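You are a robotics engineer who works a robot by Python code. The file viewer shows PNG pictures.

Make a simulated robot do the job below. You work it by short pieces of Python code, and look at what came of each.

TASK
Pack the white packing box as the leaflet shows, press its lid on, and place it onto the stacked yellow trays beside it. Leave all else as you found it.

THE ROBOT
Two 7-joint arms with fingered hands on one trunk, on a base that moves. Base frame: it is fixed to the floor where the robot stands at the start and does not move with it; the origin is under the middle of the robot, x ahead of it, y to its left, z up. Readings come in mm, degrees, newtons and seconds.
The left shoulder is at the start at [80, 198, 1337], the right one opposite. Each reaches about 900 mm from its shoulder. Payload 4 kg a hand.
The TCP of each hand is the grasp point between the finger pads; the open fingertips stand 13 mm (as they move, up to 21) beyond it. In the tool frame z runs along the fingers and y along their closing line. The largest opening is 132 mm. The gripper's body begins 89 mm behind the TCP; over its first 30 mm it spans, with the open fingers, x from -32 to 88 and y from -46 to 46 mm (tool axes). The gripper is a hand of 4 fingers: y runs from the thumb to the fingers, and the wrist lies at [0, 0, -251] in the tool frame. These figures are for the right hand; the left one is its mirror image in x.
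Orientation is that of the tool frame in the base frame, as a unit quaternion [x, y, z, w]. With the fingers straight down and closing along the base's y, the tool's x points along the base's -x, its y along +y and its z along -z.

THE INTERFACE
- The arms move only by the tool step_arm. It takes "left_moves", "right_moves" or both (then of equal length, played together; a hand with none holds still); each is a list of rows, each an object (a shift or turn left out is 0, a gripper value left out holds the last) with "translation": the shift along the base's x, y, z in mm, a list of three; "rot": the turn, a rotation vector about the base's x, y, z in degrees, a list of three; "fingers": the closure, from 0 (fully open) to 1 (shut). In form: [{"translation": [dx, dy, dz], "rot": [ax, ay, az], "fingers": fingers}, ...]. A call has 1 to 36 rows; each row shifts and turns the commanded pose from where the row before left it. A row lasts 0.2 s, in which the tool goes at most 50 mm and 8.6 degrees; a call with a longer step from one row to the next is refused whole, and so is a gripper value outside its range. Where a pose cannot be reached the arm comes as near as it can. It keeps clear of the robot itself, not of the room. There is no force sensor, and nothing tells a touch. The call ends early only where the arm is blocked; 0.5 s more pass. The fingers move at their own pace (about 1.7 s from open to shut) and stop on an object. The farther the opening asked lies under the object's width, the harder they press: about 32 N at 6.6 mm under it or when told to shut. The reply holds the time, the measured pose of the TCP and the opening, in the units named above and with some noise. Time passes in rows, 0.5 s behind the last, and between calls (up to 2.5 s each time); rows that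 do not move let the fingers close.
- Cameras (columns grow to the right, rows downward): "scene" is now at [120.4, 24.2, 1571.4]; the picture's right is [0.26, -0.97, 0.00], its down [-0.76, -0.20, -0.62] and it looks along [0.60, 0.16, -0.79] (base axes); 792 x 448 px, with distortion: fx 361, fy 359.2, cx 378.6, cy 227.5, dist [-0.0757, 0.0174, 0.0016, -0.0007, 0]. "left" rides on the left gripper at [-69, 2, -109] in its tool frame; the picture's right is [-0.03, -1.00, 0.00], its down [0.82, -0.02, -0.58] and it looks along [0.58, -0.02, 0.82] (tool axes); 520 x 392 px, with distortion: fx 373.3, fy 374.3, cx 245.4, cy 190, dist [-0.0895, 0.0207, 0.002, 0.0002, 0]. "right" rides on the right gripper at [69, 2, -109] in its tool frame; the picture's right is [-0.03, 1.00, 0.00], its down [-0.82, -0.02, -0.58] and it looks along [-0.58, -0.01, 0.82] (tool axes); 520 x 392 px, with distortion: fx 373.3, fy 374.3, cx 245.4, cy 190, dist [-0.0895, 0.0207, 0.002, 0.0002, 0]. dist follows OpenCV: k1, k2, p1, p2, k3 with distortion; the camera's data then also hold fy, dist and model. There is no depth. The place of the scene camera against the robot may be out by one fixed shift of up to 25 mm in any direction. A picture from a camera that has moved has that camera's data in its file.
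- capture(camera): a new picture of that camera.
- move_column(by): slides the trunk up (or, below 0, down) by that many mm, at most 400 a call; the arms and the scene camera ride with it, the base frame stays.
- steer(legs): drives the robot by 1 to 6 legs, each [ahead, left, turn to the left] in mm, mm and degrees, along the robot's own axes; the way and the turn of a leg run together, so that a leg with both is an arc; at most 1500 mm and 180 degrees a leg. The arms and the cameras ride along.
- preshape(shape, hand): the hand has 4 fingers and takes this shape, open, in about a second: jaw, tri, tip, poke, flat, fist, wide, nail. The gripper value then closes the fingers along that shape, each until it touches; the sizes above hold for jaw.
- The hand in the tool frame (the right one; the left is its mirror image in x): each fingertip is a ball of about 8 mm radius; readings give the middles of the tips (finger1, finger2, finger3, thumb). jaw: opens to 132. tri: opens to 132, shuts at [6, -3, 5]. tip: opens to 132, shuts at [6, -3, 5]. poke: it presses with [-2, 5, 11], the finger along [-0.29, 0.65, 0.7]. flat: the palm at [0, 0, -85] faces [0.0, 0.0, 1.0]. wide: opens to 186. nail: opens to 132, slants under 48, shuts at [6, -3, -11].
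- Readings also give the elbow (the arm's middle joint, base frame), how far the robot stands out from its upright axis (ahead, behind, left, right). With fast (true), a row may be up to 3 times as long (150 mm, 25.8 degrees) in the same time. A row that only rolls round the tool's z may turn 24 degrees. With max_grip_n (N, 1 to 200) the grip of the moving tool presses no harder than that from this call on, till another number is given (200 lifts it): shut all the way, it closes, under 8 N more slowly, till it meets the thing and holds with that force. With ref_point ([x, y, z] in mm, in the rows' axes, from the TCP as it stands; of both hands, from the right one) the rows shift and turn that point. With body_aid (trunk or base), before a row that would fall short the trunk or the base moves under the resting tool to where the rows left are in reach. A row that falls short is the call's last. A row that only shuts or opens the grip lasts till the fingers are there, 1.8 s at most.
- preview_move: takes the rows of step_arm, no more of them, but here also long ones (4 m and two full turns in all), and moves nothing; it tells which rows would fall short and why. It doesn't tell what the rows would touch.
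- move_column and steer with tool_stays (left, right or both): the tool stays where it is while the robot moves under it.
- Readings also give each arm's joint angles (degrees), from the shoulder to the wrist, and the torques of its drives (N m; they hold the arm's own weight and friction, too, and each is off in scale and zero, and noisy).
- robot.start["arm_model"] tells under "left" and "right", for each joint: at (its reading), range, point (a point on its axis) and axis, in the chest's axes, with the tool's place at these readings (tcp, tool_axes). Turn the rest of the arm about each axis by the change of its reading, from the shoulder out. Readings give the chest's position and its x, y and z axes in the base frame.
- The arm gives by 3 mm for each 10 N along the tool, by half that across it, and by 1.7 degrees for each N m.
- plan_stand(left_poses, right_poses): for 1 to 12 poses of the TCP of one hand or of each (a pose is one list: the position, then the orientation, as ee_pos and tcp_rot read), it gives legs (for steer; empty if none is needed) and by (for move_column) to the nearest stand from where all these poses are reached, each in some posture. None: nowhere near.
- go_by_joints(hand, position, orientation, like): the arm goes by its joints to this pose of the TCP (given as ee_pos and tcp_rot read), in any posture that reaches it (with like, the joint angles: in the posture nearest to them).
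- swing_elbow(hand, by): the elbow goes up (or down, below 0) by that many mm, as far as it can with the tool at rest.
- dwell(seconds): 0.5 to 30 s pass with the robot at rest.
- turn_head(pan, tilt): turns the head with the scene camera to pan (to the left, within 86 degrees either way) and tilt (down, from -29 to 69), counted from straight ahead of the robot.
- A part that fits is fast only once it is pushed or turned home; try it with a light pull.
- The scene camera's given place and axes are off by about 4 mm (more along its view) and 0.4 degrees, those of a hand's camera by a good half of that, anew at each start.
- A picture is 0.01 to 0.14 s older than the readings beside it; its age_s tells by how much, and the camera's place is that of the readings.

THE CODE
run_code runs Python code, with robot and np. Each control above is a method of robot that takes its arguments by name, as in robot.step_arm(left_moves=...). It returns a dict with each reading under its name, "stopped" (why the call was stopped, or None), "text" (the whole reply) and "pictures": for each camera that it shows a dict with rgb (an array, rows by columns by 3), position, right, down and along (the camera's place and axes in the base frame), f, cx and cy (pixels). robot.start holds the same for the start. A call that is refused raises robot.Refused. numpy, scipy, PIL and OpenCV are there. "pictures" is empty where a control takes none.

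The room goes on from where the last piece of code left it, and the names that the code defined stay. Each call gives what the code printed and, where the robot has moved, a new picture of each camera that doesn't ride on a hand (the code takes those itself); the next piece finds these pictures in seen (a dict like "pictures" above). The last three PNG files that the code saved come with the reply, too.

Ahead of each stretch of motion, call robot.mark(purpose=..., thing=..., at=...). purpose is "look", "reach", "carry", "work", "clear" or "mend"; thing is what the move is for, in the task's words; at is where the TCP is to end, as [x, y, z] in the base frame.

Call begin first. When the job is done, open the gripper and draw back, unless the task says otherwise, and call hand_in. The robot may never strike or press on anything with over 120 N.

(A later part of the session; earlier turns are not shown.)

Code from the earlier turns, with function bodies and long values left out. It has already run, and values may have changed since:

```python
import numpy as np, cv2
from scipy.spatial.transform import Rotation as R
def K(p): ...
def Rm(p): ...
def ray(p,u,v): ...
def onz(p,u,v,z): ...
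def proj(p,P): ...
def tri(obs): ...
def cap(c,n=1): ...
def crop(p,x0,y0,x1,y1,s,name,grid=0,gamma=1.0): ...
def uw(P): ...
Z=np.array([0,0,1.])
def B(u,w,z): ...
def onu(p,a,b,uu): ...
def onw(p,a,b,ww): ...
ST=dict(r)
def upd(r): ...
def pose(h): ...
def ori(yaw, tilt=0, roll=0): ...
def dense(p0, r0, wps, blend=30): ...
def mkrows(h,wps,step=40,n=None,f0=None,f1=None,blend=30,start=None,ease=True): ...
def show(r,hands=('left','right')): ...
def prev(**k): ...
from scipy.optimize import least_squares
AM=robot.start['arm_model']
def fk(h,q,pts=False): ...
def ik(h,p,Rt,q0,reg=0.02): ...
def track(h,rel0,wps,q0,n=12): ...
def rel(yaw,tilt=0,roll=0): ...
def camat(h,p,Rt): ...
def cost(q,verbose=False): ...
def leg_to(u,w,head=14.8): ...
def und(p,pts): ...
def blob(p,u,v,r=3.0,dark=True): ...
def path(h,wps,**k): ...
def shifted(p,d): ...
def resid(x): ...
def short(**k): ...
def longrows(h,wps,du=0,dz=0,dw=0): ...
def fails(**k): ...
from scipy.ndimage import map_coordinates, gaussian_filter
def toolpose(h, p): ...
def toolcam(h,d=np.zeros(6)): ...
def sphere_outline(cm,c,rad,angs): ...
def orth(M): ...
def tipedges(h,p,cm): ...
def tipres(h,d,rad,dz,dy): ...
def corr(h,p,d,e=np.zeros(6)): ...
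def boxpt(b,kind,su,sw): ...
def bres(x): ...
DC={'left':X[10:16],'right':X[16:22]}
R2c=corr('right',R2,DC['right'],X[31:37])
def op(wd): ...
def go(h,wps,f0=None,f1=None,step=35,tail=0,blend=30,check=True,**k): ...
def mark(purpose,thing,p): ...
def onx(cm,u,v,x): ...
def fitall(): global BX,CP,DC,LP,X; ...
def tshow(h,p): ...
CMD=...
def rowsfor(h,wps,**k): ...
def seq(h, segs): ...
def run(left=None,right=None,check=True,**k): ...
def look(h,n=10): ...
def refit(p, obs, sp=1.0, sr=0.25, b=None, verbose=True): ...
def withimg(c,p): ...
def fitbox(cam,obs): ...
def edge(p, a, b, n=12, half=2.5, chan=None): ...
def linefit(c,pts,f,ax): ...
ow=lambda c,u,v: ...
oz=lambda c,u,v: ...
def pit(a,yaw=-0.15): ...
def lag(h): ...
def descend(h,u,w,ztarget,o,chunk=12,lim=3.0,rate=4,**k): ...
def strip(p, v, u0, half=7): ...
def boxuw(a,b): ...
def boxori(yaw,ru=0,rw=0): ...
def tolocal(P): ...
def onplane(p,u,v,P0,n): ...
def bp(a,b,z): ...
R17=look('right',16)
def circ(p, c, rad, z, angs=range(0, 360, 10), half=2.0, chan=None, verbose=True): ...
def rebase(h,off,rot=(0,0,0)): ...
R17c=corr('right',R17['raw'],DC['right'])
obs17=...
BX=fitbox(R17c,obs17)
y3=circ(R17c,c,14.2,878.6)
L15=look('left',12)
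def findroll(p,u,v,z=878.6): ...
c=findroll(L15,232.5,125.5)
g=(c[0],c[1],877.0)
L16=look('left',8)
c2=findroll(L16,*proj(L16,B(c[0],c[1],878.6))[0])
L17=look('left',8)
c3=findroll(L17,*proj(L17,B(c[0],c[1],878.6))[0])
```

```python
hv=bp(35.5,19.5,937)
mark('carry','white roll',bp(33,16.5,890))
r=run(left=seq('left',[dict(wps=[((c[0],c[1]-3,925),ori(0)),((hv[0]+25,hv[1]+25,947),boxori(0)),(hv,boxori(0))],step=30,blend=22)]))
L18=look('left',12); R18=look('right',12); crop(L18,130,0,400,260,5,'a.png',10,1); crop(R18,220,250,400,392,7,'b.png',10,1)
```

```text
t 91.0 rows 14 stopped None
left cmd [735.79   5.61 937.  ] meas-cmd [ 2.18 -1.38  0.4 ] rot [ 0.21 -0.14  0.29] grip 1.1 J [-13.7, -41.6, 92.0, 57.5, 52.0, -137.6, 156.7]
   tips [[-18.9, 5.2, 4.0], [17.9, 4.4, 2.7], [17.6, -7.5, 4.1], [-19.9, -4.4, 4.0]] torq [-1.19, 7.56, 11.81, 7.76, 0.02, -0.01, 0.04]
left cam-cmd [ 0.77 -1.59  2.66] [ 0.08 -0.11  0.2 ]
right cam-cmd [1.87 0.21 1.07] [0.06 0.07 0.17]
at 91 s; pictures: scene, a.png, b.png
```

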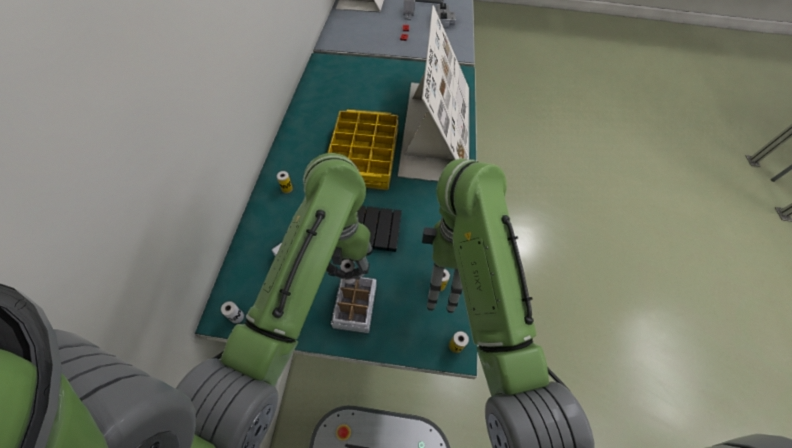

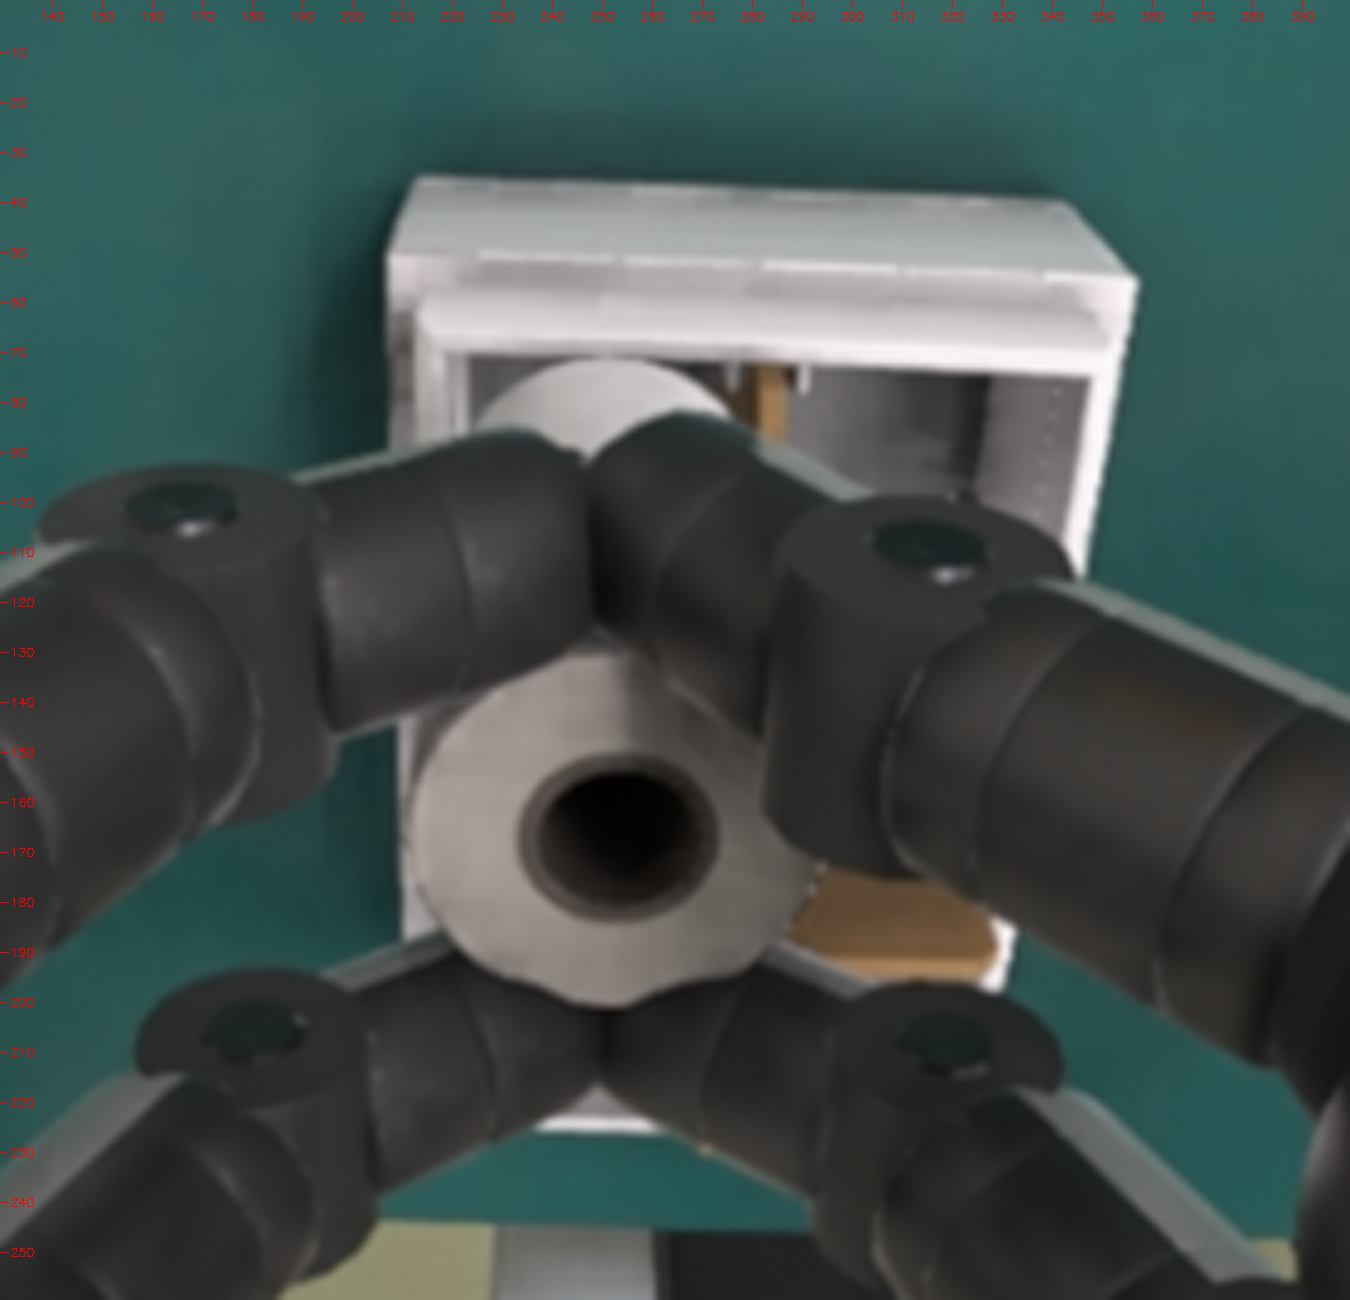

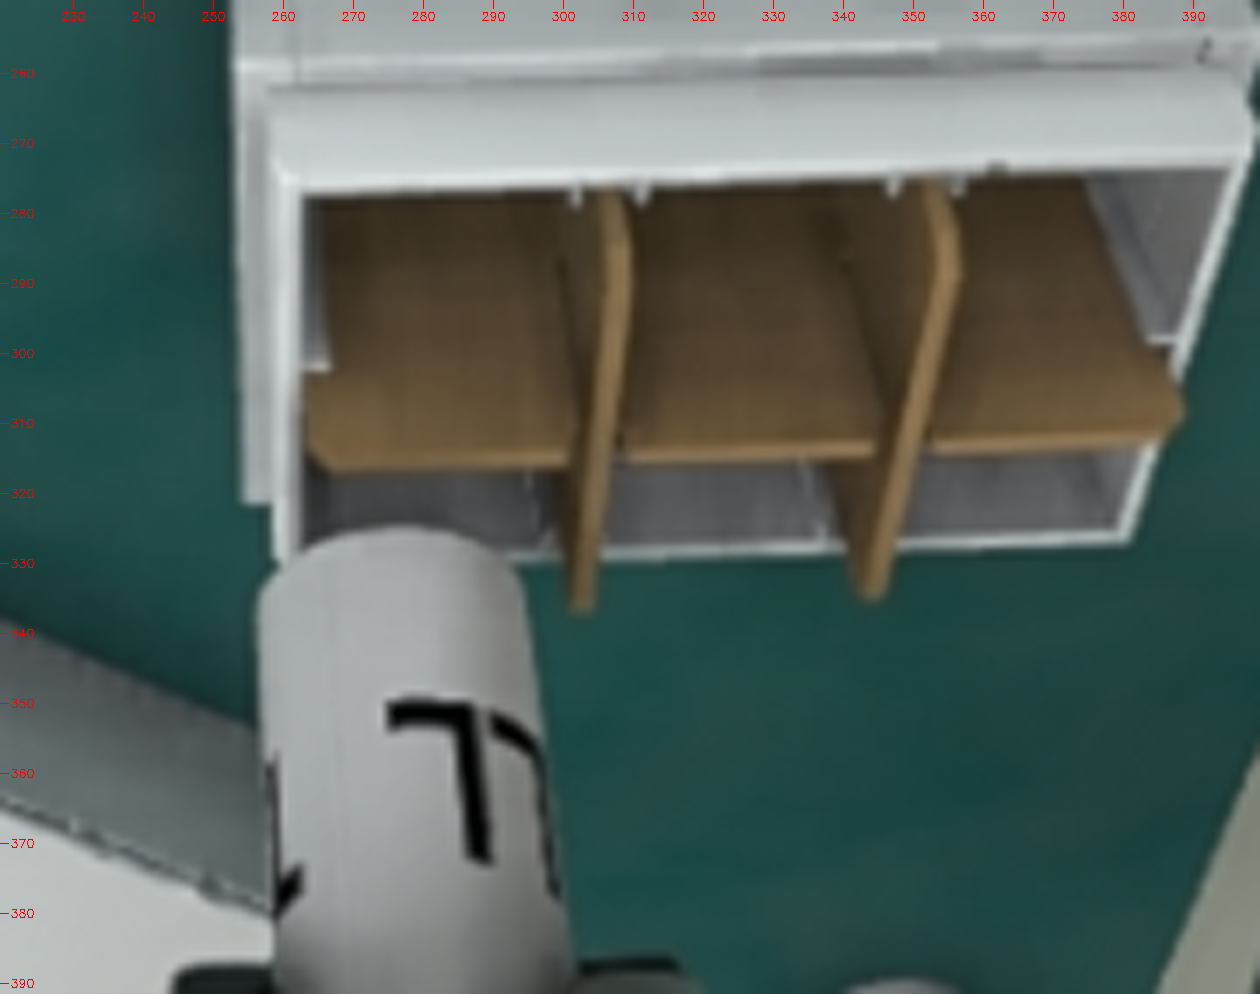

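```python
def boxshift(p,obs):
    # how far the real hand stands from the commanded pose, judged by the box (bench axes)
    P=np.array([boxpt(BX,*o[:3]) for o in obs]); uv=np.array([o[3:] for o in obs],float)
    c0=B(BX[0],BX[1],0)
    def f(x):
        Q=R.from_euler('z',x[3],degrees=True).apply(P-c0)+c0-B(*x[:3]); return np.r_[((proj(p,Q)-uv)/.4).ravel(),x[2]/1.0,x[3]/1.0]
    s=least_squares(f,np.zeros(4),loss='soft_l1'); print('hand-cmd',s.x[:3],'box yaw +',round(s.x[3],2),'res',(s.fun[:-2]*.4).round(1)); return s.x
def rollbottom(h,p,depth,rad=14.1,angs=None):
    c=toolcam(h,DC[h]); sg=-1 if h=='left' else 1; im=p['rgb'].astype(float); ctr=np.zeros(2)
    for it in range(3):
        pts=[]; ts=np.arange(-(2.5 if it==0 else 1),(2.5 if it==0 else 1)+.01,.05)
        for a in np.radians(np.arange(-36,37,4)):
            d=np.array([sg*np.cos(a),np.sin(a)]); P=np.array([np.r_[ctr+(rad+t)*d,depth] for t in ts]); px=proj(c,P)
            pr=np.stack([map_coordinates(im[...,k],[px[:,1],px[:,0]],order=3) for k in range(3)],1)
            g=np.linalg.norm(np.gradient(pr,axis=0),axis=1); wt=np.clip(g-.6*g.max(),0,None); pts.append(ctr+(rad+(wt@ts)/wt.sum())*d)
        pts=np.array(pts); s=least_squares(lambda x:np.linalg.norm(pts-x,axis=1)-rad,ctr,loss='cauchy',f_scale=.15); ctr=s.x
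    print('bottom in tool',ctr,'res',s.fun.round(1)); return np.r_[ctr,depth]
sh=boxshift(L18,[('f',1,1,212.9,34.5),('f',1,-1,342.7,39.9),('s',1,1,206.7,50.3),('s',1,-1,357.3,54.9),('r',1,1,218.1,69.9),('r',1,-1,347.7,74.9)])
rb=rollbottom('left',L16,55.4); rb=rollbottom('left',L17,55.4); rb2=rollbottom('left',L18,55.4)
cp,cq=CMD['left']; print('bottom local',tolocal(cp+cq.apply(rb)+B(*sh[:3])))
R18c=refit(R18,[('s',1,-1,252.9,257.7),('r',1,-1,262.7,277.3),('r',-1,-1,394.5,272.8),('r',-1,1,378.8,325),('s',1,1,254,321)],sp=2)
print([tolocal(onw(R18c,u,v,5.6-1.5)) for u,v in [(256.3,337),(294.6,337)]])
```

```text
hand-cmd [ 3.36 -2.19  0.93] box yaw + -0.32 res [-1.5  0.1  0.5 -0.3 -0.1 -0.9  0.1  0.1  1.   0.5 -0.4  0.1]
bottom in tool [ 0.23 -0.93] res [ 0.   0.   0.  -0.  -0.1  0.  -0.   0.  -0.  -0.1 -0.1 -0.   0.   0.
  0.   0.  -0.1  0.1  0. ]
bottom in tool [-0.1 -1. ] res [ 0.1  0.1 -0.  -0.  -0.  -0.  -0.   0.   0.  -0.  -0.   0.  -0.  -0.
 -0.1  0.   0.   0.   0.1]
bottom in tool [-0.33 -1.72] res [ 0.   0.   0.   0.   0.1 -0.1  0.  -0.1 -0.3 -0.3 -0.3 -0.1  0.   0.2
  0.2  0.  -0.  -0.   0.1]
bottom local [ 38.94  16.29 882.53]
refit [1.2  0.06 2.72] [-0.02  0.05  0.13] res px [-0.2  0.2 -0.4 -0.1  0.2  0.2  0.  -0.2  0.5 -0.1]
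[array([ 53.34,  17.85, 882.81]), array([ 24.13,  18.07, 883.49])]
at 91 s; pictures: none, as the robot has not moved
```

```python
def rollpath(h,off,pts,o,**k):
    # pts are places of the roll's bottom in box axes; off = bottom - TCP
    return dict(wps=[(bp(a-off[0],b-off[1],z-off[2]),o) for a,b,z in pts],**k)
off=(3.3,-3.2,-54.5); o=boxori(0)
r=run(left=seq('left',[rollpath('left',off,[(35.2,18.4,879),(35,18.3,871)],o,n=3,ease=False,blend=1),rollpath('left',off,[(31.2,14.8,870)],o,n=2),rollpath('left',off,[(31,14.6,860)],o,n=3,ease=False)]))
L19=look('left',8); R19=look('right',8); crop(L19,130,0,400,260,3,'a.png',20,1); crop(R19,220,250,400,392,6,'b.png',10,1)
```

```text
t 92.9 rows 8 stopped None
left cmd [728.     3.86 914.5 ] meas-cmd [ 0.91 -1.79  1.9 ] rot [ 0.33 -0.16  0.29] grip 1.1 J [-14.4, -42.9, 88.6, 59.9, 49.0, -133.4, 154.4]
   tips [[-18.9, 5.2, 4.0], [17.9, 4.4, 2.7], [17.6, -7.5, 4.1], [-19.9, -4.4, 4.0]] torq [-1.09, 7.04, 10.89, 8.66, 0.16, 0.06, -0.07]
left cam-cmd [ 0.34 -1.59  1.22] [ 0.12 -0.23  0.22]
right cam-cmd [1.68 0.16 1.17] [0.06 0.05 0.18]
at 93 s; pictures: scene, a.png, b.png
```

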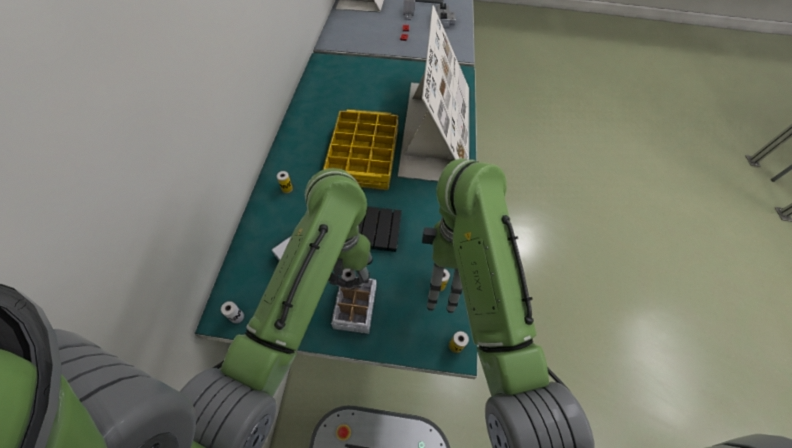

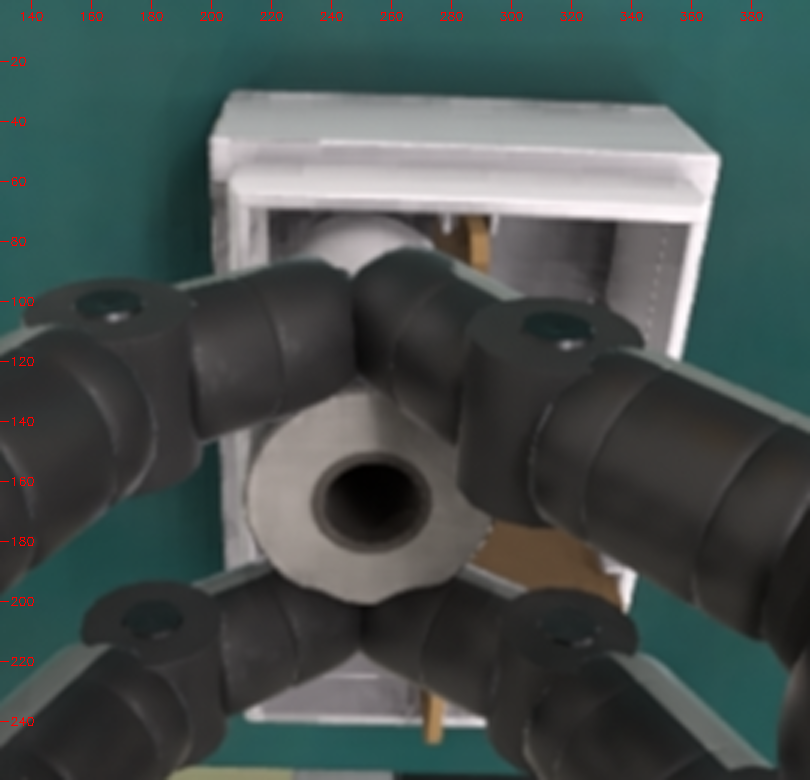

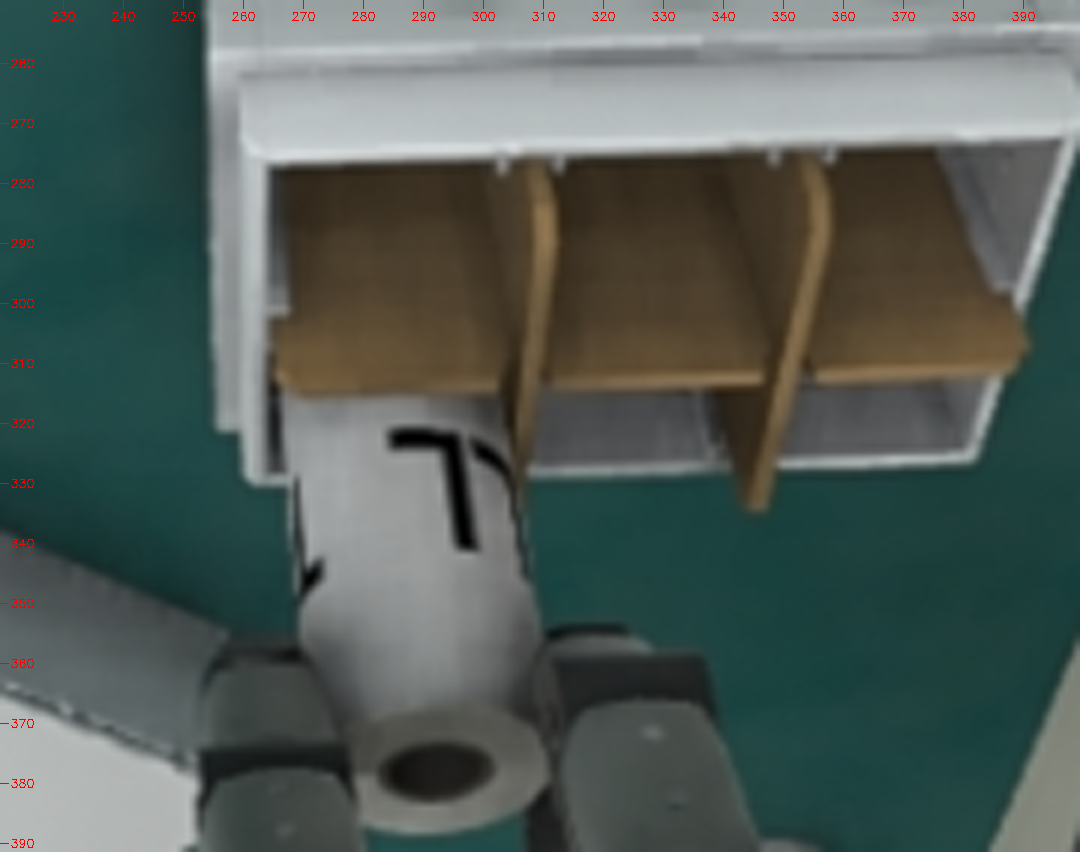

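```python
r=run(left=seq('left',[rollpath('left',off,[(31.6,15.2,835.5)],o,n=5)]))
if lag('left')<3.5:
    mark('clear','white roll',bp(28.3,18.4,905))
    r=run(left=[{'fingers':op(8)},{'fingers':op(14)},{'fingers':op(22)}])
L19=look('left',8); R19=look('right',8); crop(L19,130,0,400,260,3,'a.png',20,1); crop(R19,220,250,400,392,6,'b.png',10,1)
LW=[((729,4,925),ori(0)),((720,120,930),ori(0)),((645,228,912),ori(0)),((636,234,877),ori(0)),((640,230,915),ori(0)),((680,100,942),ori(0)),((662,-33,942),ori(0)),((666,-31,890),ori(0)),((666,-31,925),ori(0)),((945,62,915),ori(0)),((945,62,877),ori(0)),((945,62,945),ori(0)),((700,0,945),ori(0))]
for dz in (0,30,50,70,88):
    print(dz,fails(left_moves=longrows('left',[((729,4,890+dz),ori(0))]+LW,0,dz)))
```

```text
t 94.2 rows 5 stopped None
left cmd [728.6    4.46 890.  ] meas-cmd [-0.49 -3.11  1.  ] rot [ 0.21 -0.14  0.29] grip 1.1 J [-14.3, -41.4, 84.2, 60.1, 46.0, -128.7, 151.2]
   tips [[-18.9, 5.2, 4.0], [17.9, 4.4, 2.7], [17.6, -7.5, 4.1], [-19.9, -4.4, 4.0]] torq [-1.13, 7.6, 10.79, 8.42, 0.19, 0.09, 0.01]
t 96.4 rows 3 stopped None
left cmd [728.6    4.46 890.  ] meas-cmd [-0.21 -0.08  1.3 ] rot [ 0.21 -0.14  0.29] grip 20.4 J [-14.1, -41.5, 84.2, 60.2, 46.0, -128.7, 151.0]
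   tips [[-17.9, 20.1, 6.3], [17.4, 18.2, 4.6], [18.0, -19.0, 5.6], [-19.3, -19.0, 6.0]] torq [-0.34, 6.76, 11.07, 8.28, 0.18, -0.07, 0.06]
left cam-cmd [ 0.45 -0.95  2.6 ] [-0.01 -0.17  0.27]
right cam-cmd [1.68 0.16 1.17] [0.06 0.05 0.17]
0 7, 8, 9, 10, 11 the arm would meet the 69.0
30 ok
50 ok
70 ok
88 ok
at 96 s; pictures: scene, a.png, b.png
```

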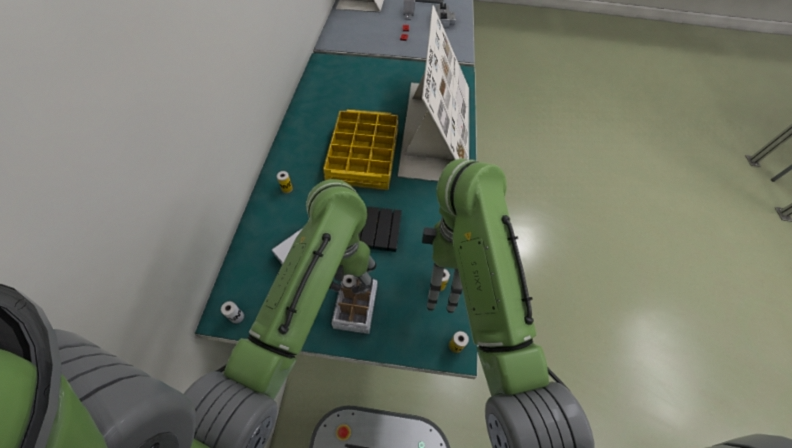

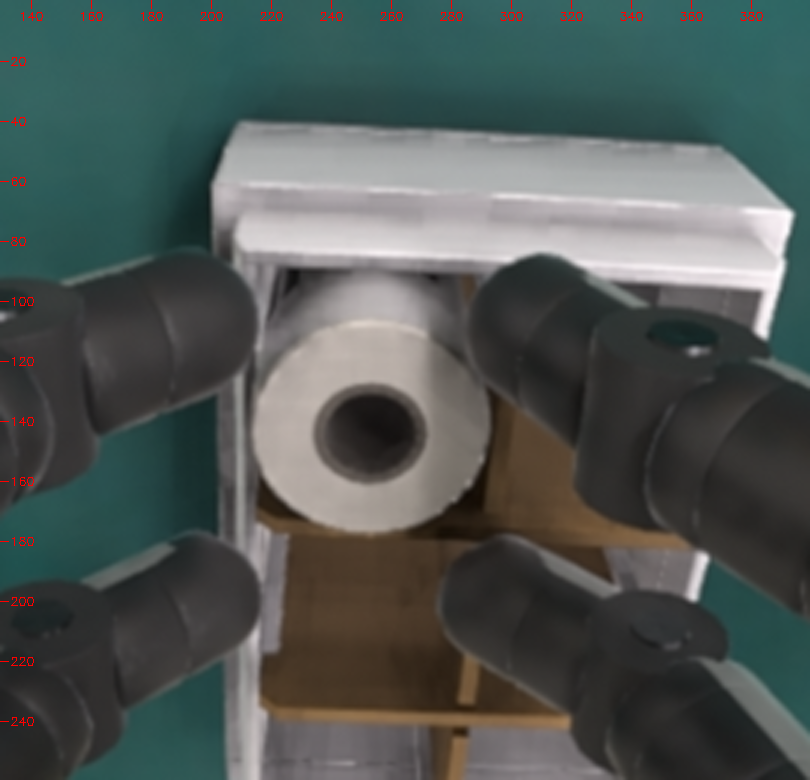

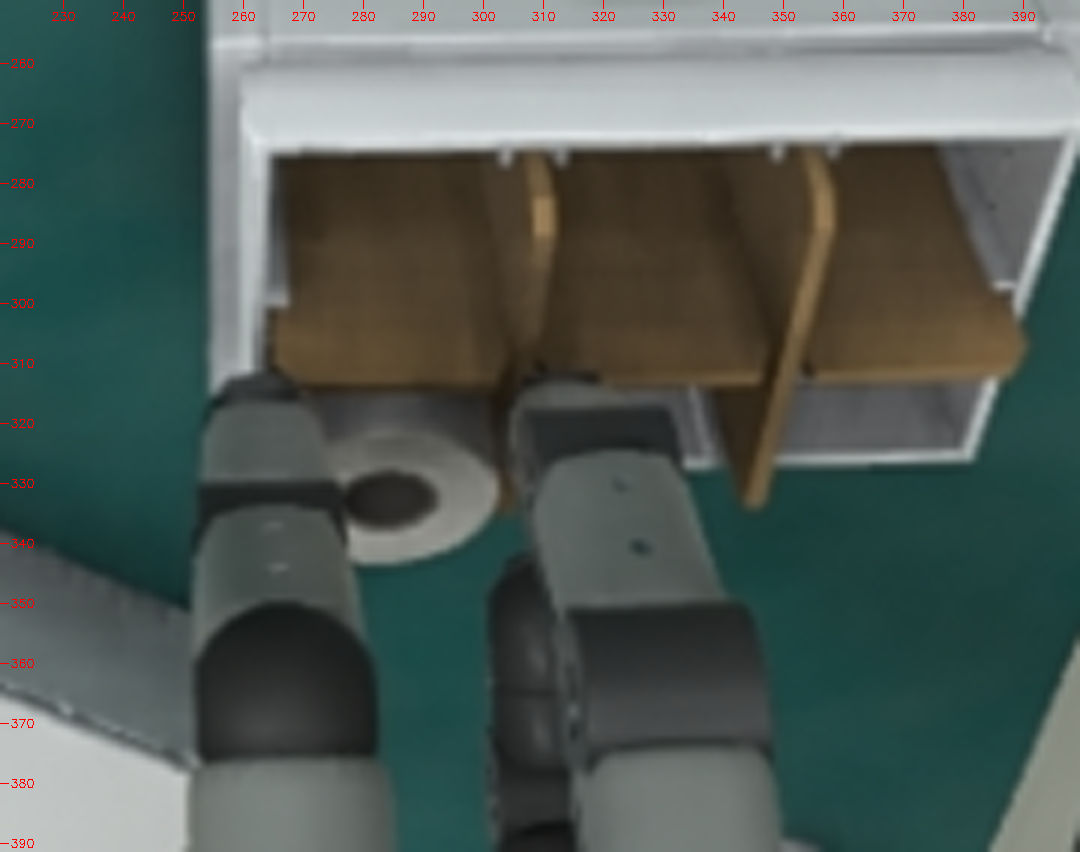

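```python
z0=ST['chest position'][2]
mark('reach','second white roll',(636,234,877))
r=upd(robot.move_column(by=32)); print(ST['chest position'][2]-z0)
for h in CMD:
    CMD[h]=(CMD[h][0]+32*Z,CMD[h][1]); print(h,uw(pose(h)[0]-CMD[h][0]))
rebase('left',(0.4,-1.2,1.2),(0.1,-0.15,0.2)); rebase('right',(1.3,0.5,1.4),(0,0,0.17))
r=run(left=seq('left',[dict(wps=[((715,125,928),ori(0)),((638,233,906),ori(0))],step=32,f0=op(22),f1=op(36),blend=60)]))
L20=look('left',10); R20=look('right',12); crop(L20,0,0,520,392,2,'a.png',50,0.9); crop(R20,230,170,400,320,8,'b.png',10,1)
c=findroll(L20,*proj(L20,B(635.6,234,878.6))[0]); print(c)
```

```text
29.899999999999864
left [ 0.57 -1.42  1.4 ]
right [0.27 1.07 2.8 ]
t 99.5 rows 11 stopped stopped in row 6 (left hand): the arm was blocked (arm near the robot's body); the commanded pose is now the measured one
left cmd [638. 233. 906.] meas-cmd [  72.7  -116.27   19.3 ] rot [-0.01 -0.11  0.15] grip 30.5 J [5.9, -47.0, 82.3, 70.0, 48.9, -132.9, 133.3]
   tips [[-18.5, 24.8, 5.2], [17.1, 24.2, 6.1], [17.8, -23.6, 5.8], [-19.1, -25.6, 6.6]] torq [-1.5, 5.59, 9.96, 7.94, 0.14, 0.01, 0.09]
left cam-cmd [  71.77 -116.83   20.76] [-0.01 -0.03  0.19]
right cam-cmd [-0.15  0.5  -0.8 ] [ 0.08 -0.01 -0.06]
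circle [635.5  233.47   6.81] rms 0.55 n 36
circle [635.67 233.92  13.86] rms 0.39 n 36
[635.58 233.69]
at 100 s; pictures: scene, a.png, b.png
```

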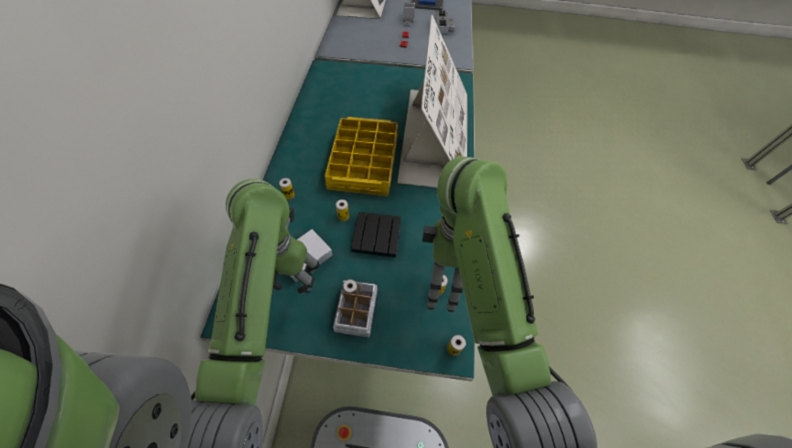

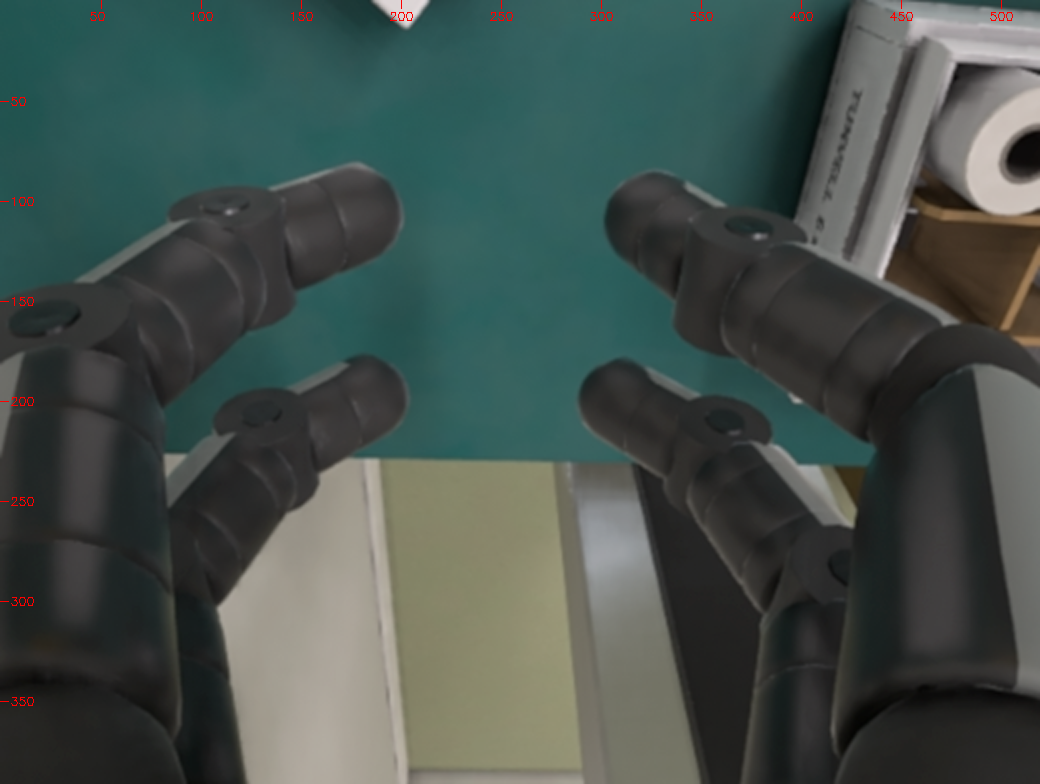

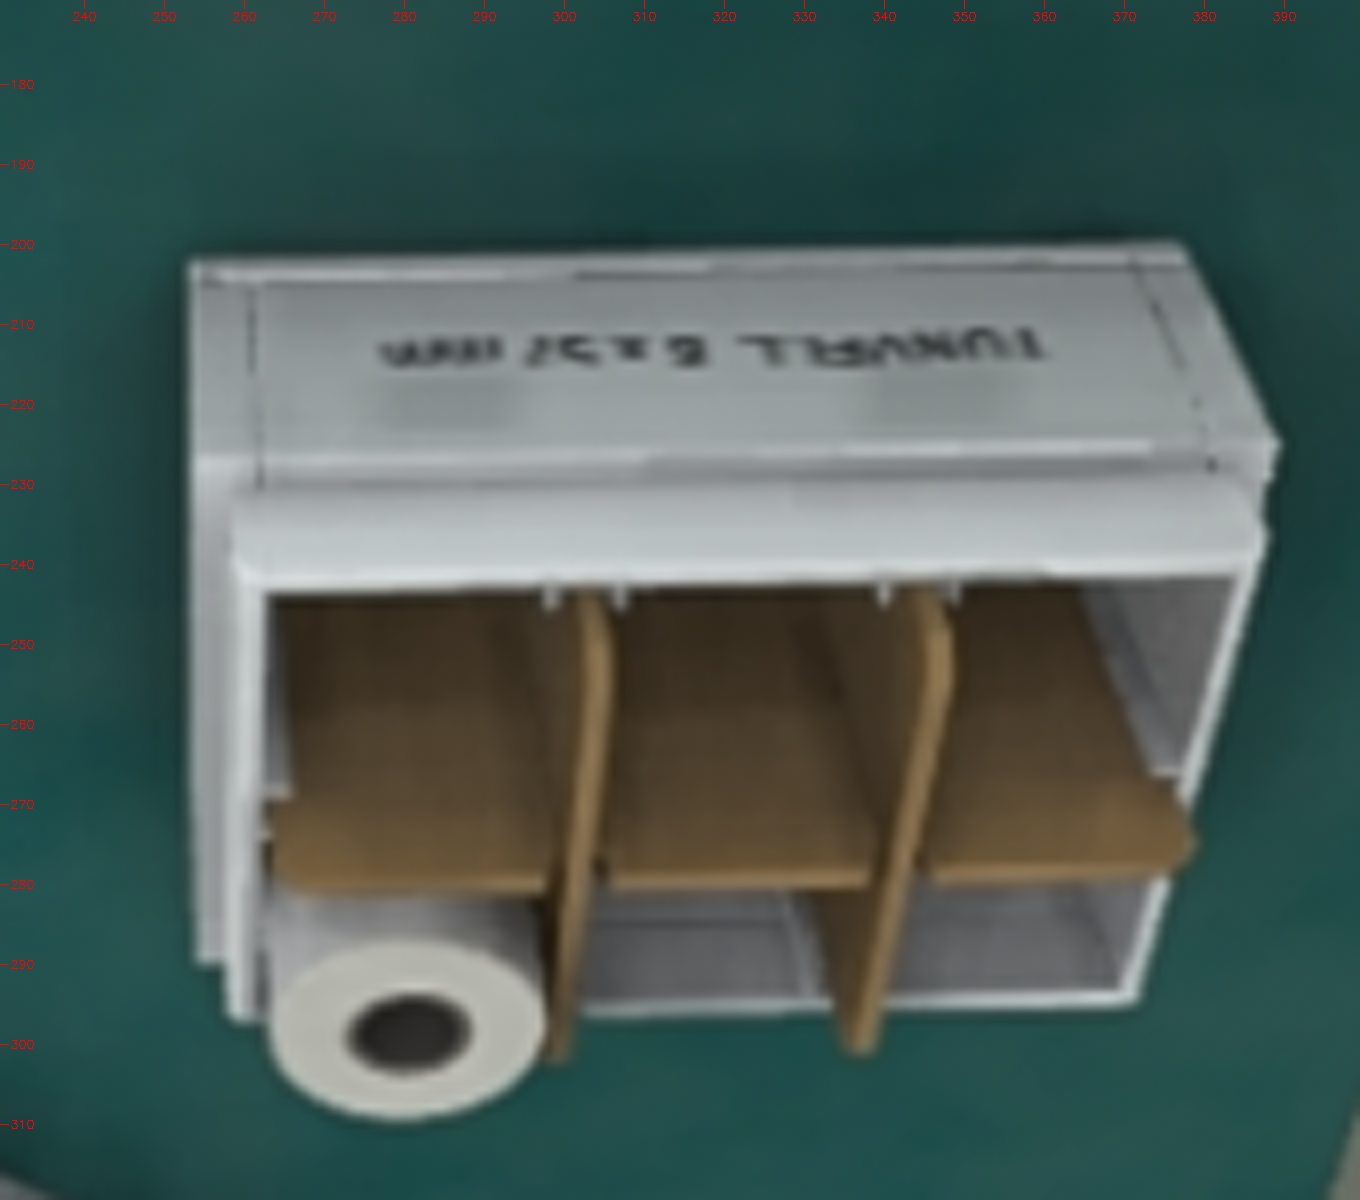

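```python
mp,mq=pose('left'); CMD['left']=(B(710.3,116.5,926.0),ori(0.17)); print(uw(mp))
def chest():
    return np.array(ST['chest position']),np.array(ST['chest axes']).T
def ikb(h,P,o,q0,j2=None,dz=0,du=0):
    c,A=chest(); c=c+B(du,0,dz); p=A.T@(B(*P)-c); Mt=A.T@o.as_matrix(); rg=np.array(AM[h]['range']); q0=np.clip(np.array(q0,float),rg[:,0]+2,rg[:,1]-2)
    def f(q):
        a,M=fk(h,q); return np.r_[a-p,np.degrees(R.from_matrix(M@Mt.T).as_rotvec())*5,.01*(q-q0),0 if j2 is None else .15*(q[1]-j2)]
    s=least_squares(f,q0,bounds=(rg[:,0]+1,rg[:,1]-1),max_nfev=80); return s.x,np.linalg.norm(s.fun[:6])
q0=ST['left_joint angles']; print(q0,fk('left',q0,True)[2][2:4])
for dz,du in ((0,0),(55,0),(0,-50)):
  for P in ((710,116,926),(638,233,906),(640,230,930),(680,100,942),(664,-33,938)):
    for j2 in (None,0):
        q,e=ikb('left',P,ori(0),q0,j2,dz,du); pts=fk('left',q,True)[2]; print(dz,du,P,q.round(),round(e,1),'J3pt',pts[2].round(),'elbow',pts[3].round())
```

```text
[710.7  116.73 925.3 ]
[5.9, -47.0, 82.3, 70.0, 48.9, -132.9, 133.3] [array([ -43.62,  184.35, -114.4 ]), array([  82.29,  197.37, -230.49])]
0 0 (710, 116, 926) [   6.  -47.   82.   70.   49. -133.  133.] 0.0 J3pt [ -43.  184. -115.] elbow [  84.  198. -230.]
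0 0 (710, 116, 926) [   6.  -25.   46.   97.   73. -163.  158.] 0.3 J3pt [   8.  190. -152.] elbow [ 101.  199. -296.]
0 0 (638, 233, 906) [  32.  -50.   74.   80.   48. -132.  106.] 0.0 J3pt [ -30.  128. -108.] elbow [  57.  183. -246.]
0 0 (638, 233, 906) [  32.  -23.   31.  110.   73. -163.  131.] 0.3 J3pt [  23.  162. -154.] elbow [  72.  193. -316.]
0 0 (640, 230, 930) [  32.  -52.   79.   80.   52. -137.  110.] 0.0 J3pt [ -34.  128. -104.] elbow [  59.  185. -237.]
0 0 (640, 230, 930) [  32.  -33.   49.  101.   73. -163.  132.] 0.3 J3pt [   2.  150. -141.] elbow [  72.  193. -292.]
0 0 (680, 100, 942) [   3.  -56.   86.   77.   51. -135.  137.] 0.0 J3pt [-61. 189. -93.] elbow [  54.  196. -221.]
0 0 (680, 100, 942) [   3.  -37.   57.   98.   73. -163.  160.] 0.3 J3pt [ -21.  191. -135.] elbow [  70.  197. -280.]
0 0 (664, -33, 938) [ -24.  -57.   90.   71.   48. -131.  162.] 0.0 J3pt [-49. 254. -92.] elbow [  62.  204. -213.]
0 0 (664, -33, 938) [ -24.  -46.   74.   83.   57. -144.  171.] 0.5 J3pt [ -32.  246. -116.] elbow [  68.  202. -248.]
55 0 (710, 116, 926) [   6.  -43.   73.   69.   42. -122.  126.] 0.0 J3pt [ -34.  185. -124.] elbow [  81.  197. -251.]
55 0 (710, 116, 926) [   6.   -1.   -4.  120.   66. -155.  150.] 0.0 J3pt [  75.  197. -168.] elbow [  97.  199. -338.]
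55 0 (638, 233, 906) [  32.  -46.   67.   76.   41. -119.   98.] 0.0 J3pt [ -24.  132. -116.] elbow [  54.  182. -260.]
55 0 (638, 233, 906) [  32.   -1.  -16.  129.   58. -146.  116.] 0.0 J3pt [  75.  195. -168.] elbow [  63.  187. -339.]
55 0 (640, 230, 930) [  32.  -48.   70.   78.   44. -125.  102.] 0.0 J3pt [ -28.  132. -112.] elbow [  55.  182. -254.]
55 0 (640, 230, 930) [  32.   -1.  -13.  131.   69. -158.  127.] 0.0 J3pt [  75.  195. -168.] elbow [  69.  191. -339.]
55 0 (680, 100, 942) [   3.  -51.   76.   76.   44. -125.  130.] 0.0 J3pt [ -53.  190. -105.] elbow [  50.  195. -242.]
55 0 (680, 100, 942) [   3.  -11.    6.  123.   73. -163.  160.] 0.3 J3pt [  48.  195. -165.] elbow [  70.  197. -335.]
55 0 (664, -33, 938) [ -24.  -51.   79.   70.   42. -122.  156.] 0.0 J3pt [ -41.  250. -105.] elbow [  60.  205. -236.]
55 0 (664, -33, 938) [ -24.  -29.   41.   99.   57. -144.  171.] 0.4 J3pt [   4.  230. -146.] elbow [  68.  202. -303.]
0 -50 (710, 116, 926) [   5.  -33.   79.   59.   49. -133.  134.] 0.0 J3pt [ -12.  189. -141.] elbow [ 133.  202. -230.]
0 -50 (710, 116, 926) [   5.  -13.   40.   90.   73. -163.  158.] 0.1 J3pt [  41.  194. -163.] elbow [ 151.  203. -296.]
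0 -50 (638, 233, 906) [  28.  -40.   75.   70.   48. -132.  111.] 0.0 J3pt [ -17.  147. -128.] elbow [  94.  205. -246.]
0 -50 (638, 233, 906) [  28.  -14.   29.  103.   73. -163.  136.] 0.2 J3pt [  41.  178. -162.] elbow [ 110.  213. -316.]
0 -50 (640, 230, 930) [  27.  -42.   79.   69.   51. -137.  115.] 0.0 J3pt [ -21.  147. -126.] elbow [  96.  206. -236.]
0 -50 (640, 230, 930) [  27.  -23.   48.   93.   73. -163.  137.] 0.2 J3pt [  19.  167. -154.] elbow [ 110.  213. -292.]
0 -50 (680, 100, 942) [   3.  -43.   85.   64.   51. -136.  138.] 0.0 J3pt [ -36.  191. -123.] elbow [ 104.  198. -222.]
0 -50 (680, 100, 942) [   3.  -26.   55.   88.   73. -163.  161.] 0.2 J3pt [   6.  193. -151.] elbow [ 120.  199. -280.]
0 -50 (664, -33, 938) [ -21.  -43.   88.   60.   49. -132.  159.] 0.0 J3pt [ -29.  237. -122.] elbow [ 106.  187. -216.]
0 -50 (664, -33, 938) [ -21.  -32.   67.   77.   60. -148.  171.] 0.3 J3pt [  -5.  228. -142.] elbow [ 114.  184. -258.]
at 100 s; pictures: none, as the robot has not moved
```

```python
mark('mend','second white roll',(710,116,926))
r=upd(robot.swing_elbow(hand='left',by=-50)); print(r['stopped'],ST['left_joint angles'],uw(pose('left')[0]-CMD['left'][0]))
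mark('reach','second white roll',(636,234,877))
r=run(left=seq('left',[dict(wps=[((690,190,922),ori(0)),((638,233,903),ori(0))],step=26,f1=op(36),blend=40)]))
if r and not r['stopped']:
    L20=look('left',10); crop(L20,0,0,520,392,2,'a.png',50,0.9)
    c=findroll(L20,*proj(L20,B(635.6,234,878.6))[0]); print(c)
```

```text
None [5.9, -46.0, 80.8, 71.6, 50.3, -134.9, 134.7] [ 0.44  0.01 -0.7 ]
t 101.6 rows 8 stopped stopped in row 2 (left hand): the arm was blocked (arm near the robot's body); the commanded pose is now the measured one
left cmd [638. 233. 903.] meas-cmd [  70.8  -114.84   22.3 ] rot [-0.01 -0.11  0.15] grip 34.8 J [6.3, -46.3, 81.0, 71.6, 50.2, -134.8, 134.2]
   tips [[-17.9, 25.7, 4.5], [17.7, 25.7, 5.9], [17.9, -26.2, 5.8], [-19.4, -26.9, 5.9]] torq [-0.63, 5.94, 9.87, 7.84, 0.17, -0.09, -0.03]
at 102 s; pictures: scene
```

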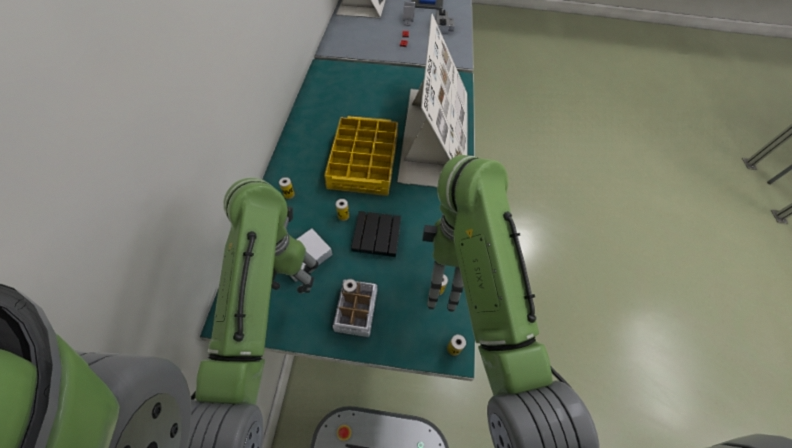

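```python
print(r['text'][-700:])
CMD['left']=(B(709.0,118.0,925.5),ori(0.17))
for P in ((690,190,922),(638,233,903),(636,234,877)):
    print(P,robot.preview_move(left_moves=longrows('left',[(P,ori(0))]))['text'])
ps=[list(B(636,234,z))+list(ori(0).as_quat()) for z in (877,905,930)]+[list(B(664,-33,z))+list(ori(-20).as_quat()) for z in (890,940)]
print(robot.plan_stand(left_poses=[[float(x) for x in p] for p in ps])['text'])
```

```text
8.1, 74.2, 5.8], [-18.2, -74.7, 4.9], [19.2, -74.2, 5.4]]
right_joint angles: [-19.6, -27.5, 80.9, 59.2, 120.1, 147.7, -40.6]
right_joint torques: [1.18, 11.92, 13.45, 5.33, -0.03, 0.01, 0.15]
right_elbow: [531.3, -154.4, 1140.2]
left joints allow a turn about the tool's z of: [330.0, -40.0]
trunk travel left (down, up): [-770.0, 70.0]
robot x, y, heading: [338.6, -27.8, 14.8]
stands out: [517.0, 275.0, 295.0, 294.0]
chest position: [342.0, -25.0, 1359.8]
chest axes: [[0.9673, 0.2538, -0.0013], [-0.2538, 0.9673, -0.0002], [0.0012, 0.0006, 1.0]]
head pan, tilt: [8.1, 58.0]
stopped in row 2 (left hand): the arm was blocked (arm near the robot's body); the commanded pose is now the measured one
(690, 190, 922) every row is in reach
left fingertips at the last pose, as now bent (base frame): [[630.0, 390.0, 917.0], [595.0, 381.0, 916.0], [609.0, 331.0, 917.0], [644.0, 340.0, 916.0]]
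(638, 233, 903) every row is in reach
left fingertips at the last pose, as now bent (base frame): [[569.0, 418.0, 898.0], [534.0, 409.0, 897.0], [547.0, 359.0, 898.0], [583.0, 368.0, 897.0]]
(636, 234, 877) every row is in reach
left fingertips at the last pose, as now bent (base frame): [[567.0, 419.0, 872.0], [532.0, 410.0, 871.0], [545.0, 359.0, 872.0], [581.0, 369.0, 871.0]]
legs: []
by: 0.0
at 102 s; pictures: scene
```

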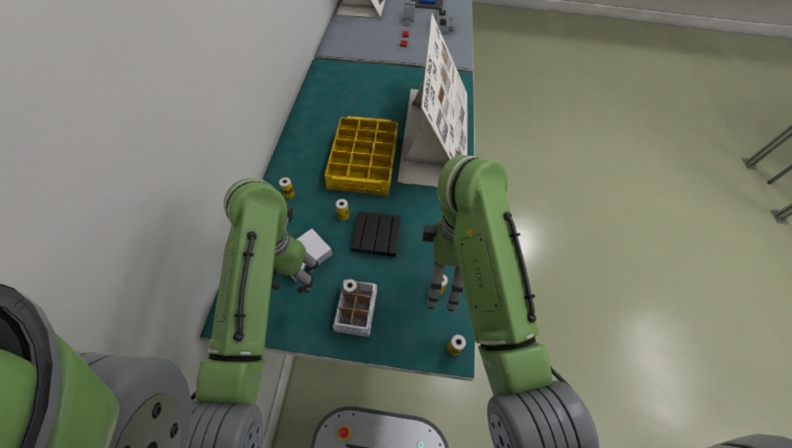

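```python
q0=np.array(ST['left_joint angles']); c_,A_=chest()
qt,e=ikb('left',(640,232,912),ori(0),q0,-31); print(qt,e)
for t in np.linspace(0,1,6):
    p,M,pts=fk('left',q0+(qt-q0)*t,True); print(uw(c_+A_@p).round(),pts[2].round())
mark('mend','second white roll',(640,232,912))
try:
    r=upd(robot.go_by_joints(hand='left',position=[float(x) for x in B(640,232,912)],orientation=[float(x) for x in ori(0).as_quat()],like=[float(x) for x in qt]))
    print(r['stopped'],r['clock'],ST['left_joint angles'],uw(pose('left')[0]),ST['chest position'])
    CMD['left']=(B(640,232,912),ori(0))
    L20=look('left',10); crop(L20,0,0,520,392,2,'a.png',50,0.9)
    c=findroll(L20,*proj(L20,B(635.6,234,878.6))[0]); print(c)
except robot.Refused as ex: print('refused',ex)
```

```text
[  31.87  -31.64   45.91  101.49   66.98 -155.98  125.21] 0.0035756102319671993
[709. 119. 926.] [ -42.  184. -116.]
[699. 143. 921.] [ -34.  174. -122.]
[687. 167. 918.] [ -26.  166. -128.]
[673. 190. 915.] [ -16.  159. -133.]
[657. 211. 913.] [  -6.  154. -138.]
[640. 232. 912.] [   4.  150. -143.]
stopped (left hand): the arm was blocked (arm near the robot's body); the commanded pose is now the measured one 102.6 [6.5, -44.6, 79.3, 70.0, 52.4, -129.1, 132.1] [723.92  95.13 915.2 ] [341.4, -25.1, 1359.8]
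left cam-cmd [  83.35 -137.6     3.8 ] [-5.74 -2.29  0.61]
circle [635.   234.28   6.93] rms 0.6 n 36
circle [635.4  234.34  14.26] rms 0.38 n 36
[635.2  234.31]
at 103 s; pictures: scene, a.png
```

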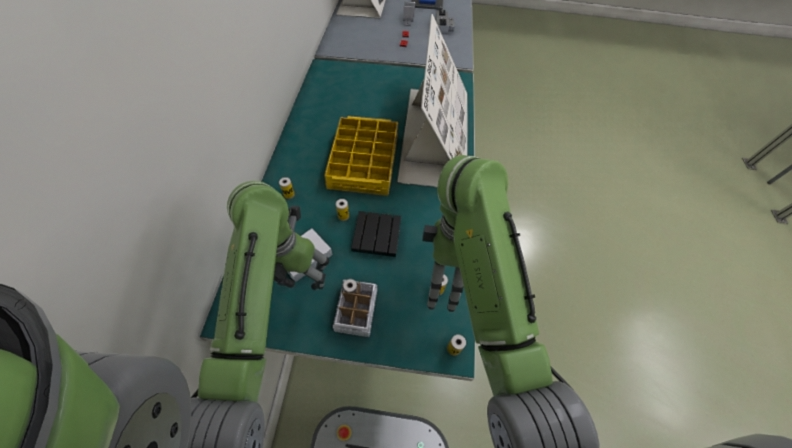

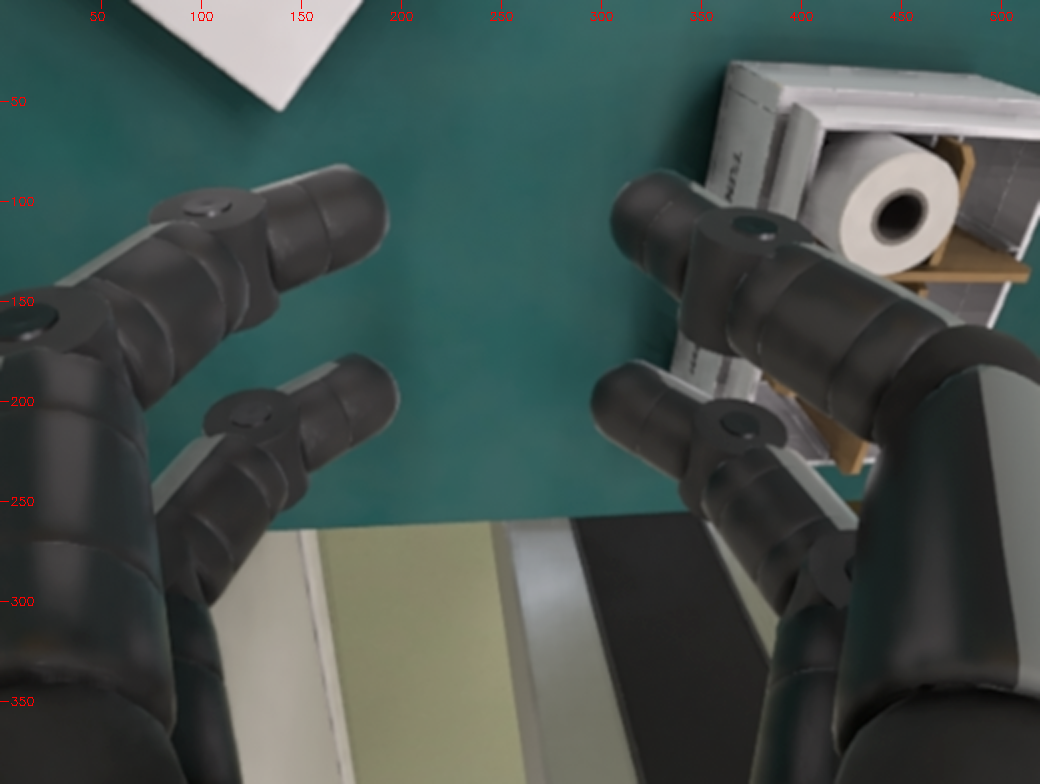

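```python
mark('mend','second white roll',(724,95,915))
r=upd(robot.steer(legs=[[-85,0,0]],tool_stays='both')); show(r); print(r['text'][-300:])
```

```text
t 105.1 stopped None
left uwz [724.33  96.68 914.5 ] z-axis [0.04, -0.098, -0.994] y-axis [-0.011, 0.995, -0.098] grip 35.1 J [5.1, -22.4, 74.4, 51.5, 50.9, -126.9, 131.8] elbow [ 410.94   94.36 1129.9 ]
right uwz [ 757.35 -184.28  970.7 ] z-axis [-0.002, -0.001, -1.0] y-axis [-1.0, -0.005, 0.002] grip 130.9 J [-16.0, -3.9, 68.4, 45.8, 124.2, 142.5, -40.1] elbow [ 468.27 -268.01 1152.7 ]
base [258.7, -46.5, 14.7] chest [ 240.35 -110.88 1360.3 ] out [603.0, 275.0, 296.0, 281.0]
139.5, 1152.7]
trunk travel left (down, up): [-770.0, 70.0]
robot x, y, heading: [258.7, -46.5, 14.7]
stands out: [603.0, 275.0, 296.0, 281.0]
chest position: [260.7, -45.8, 1360.3]
chest axes: [[0.9669, 0.2552, -0.0028], [-0.2552, 0.9669, -0.0004], [0.0026, 0.0011, 1.0]]
head pan, tilt: [8.1, 58.0]
at 105 s; pictures: scene
```

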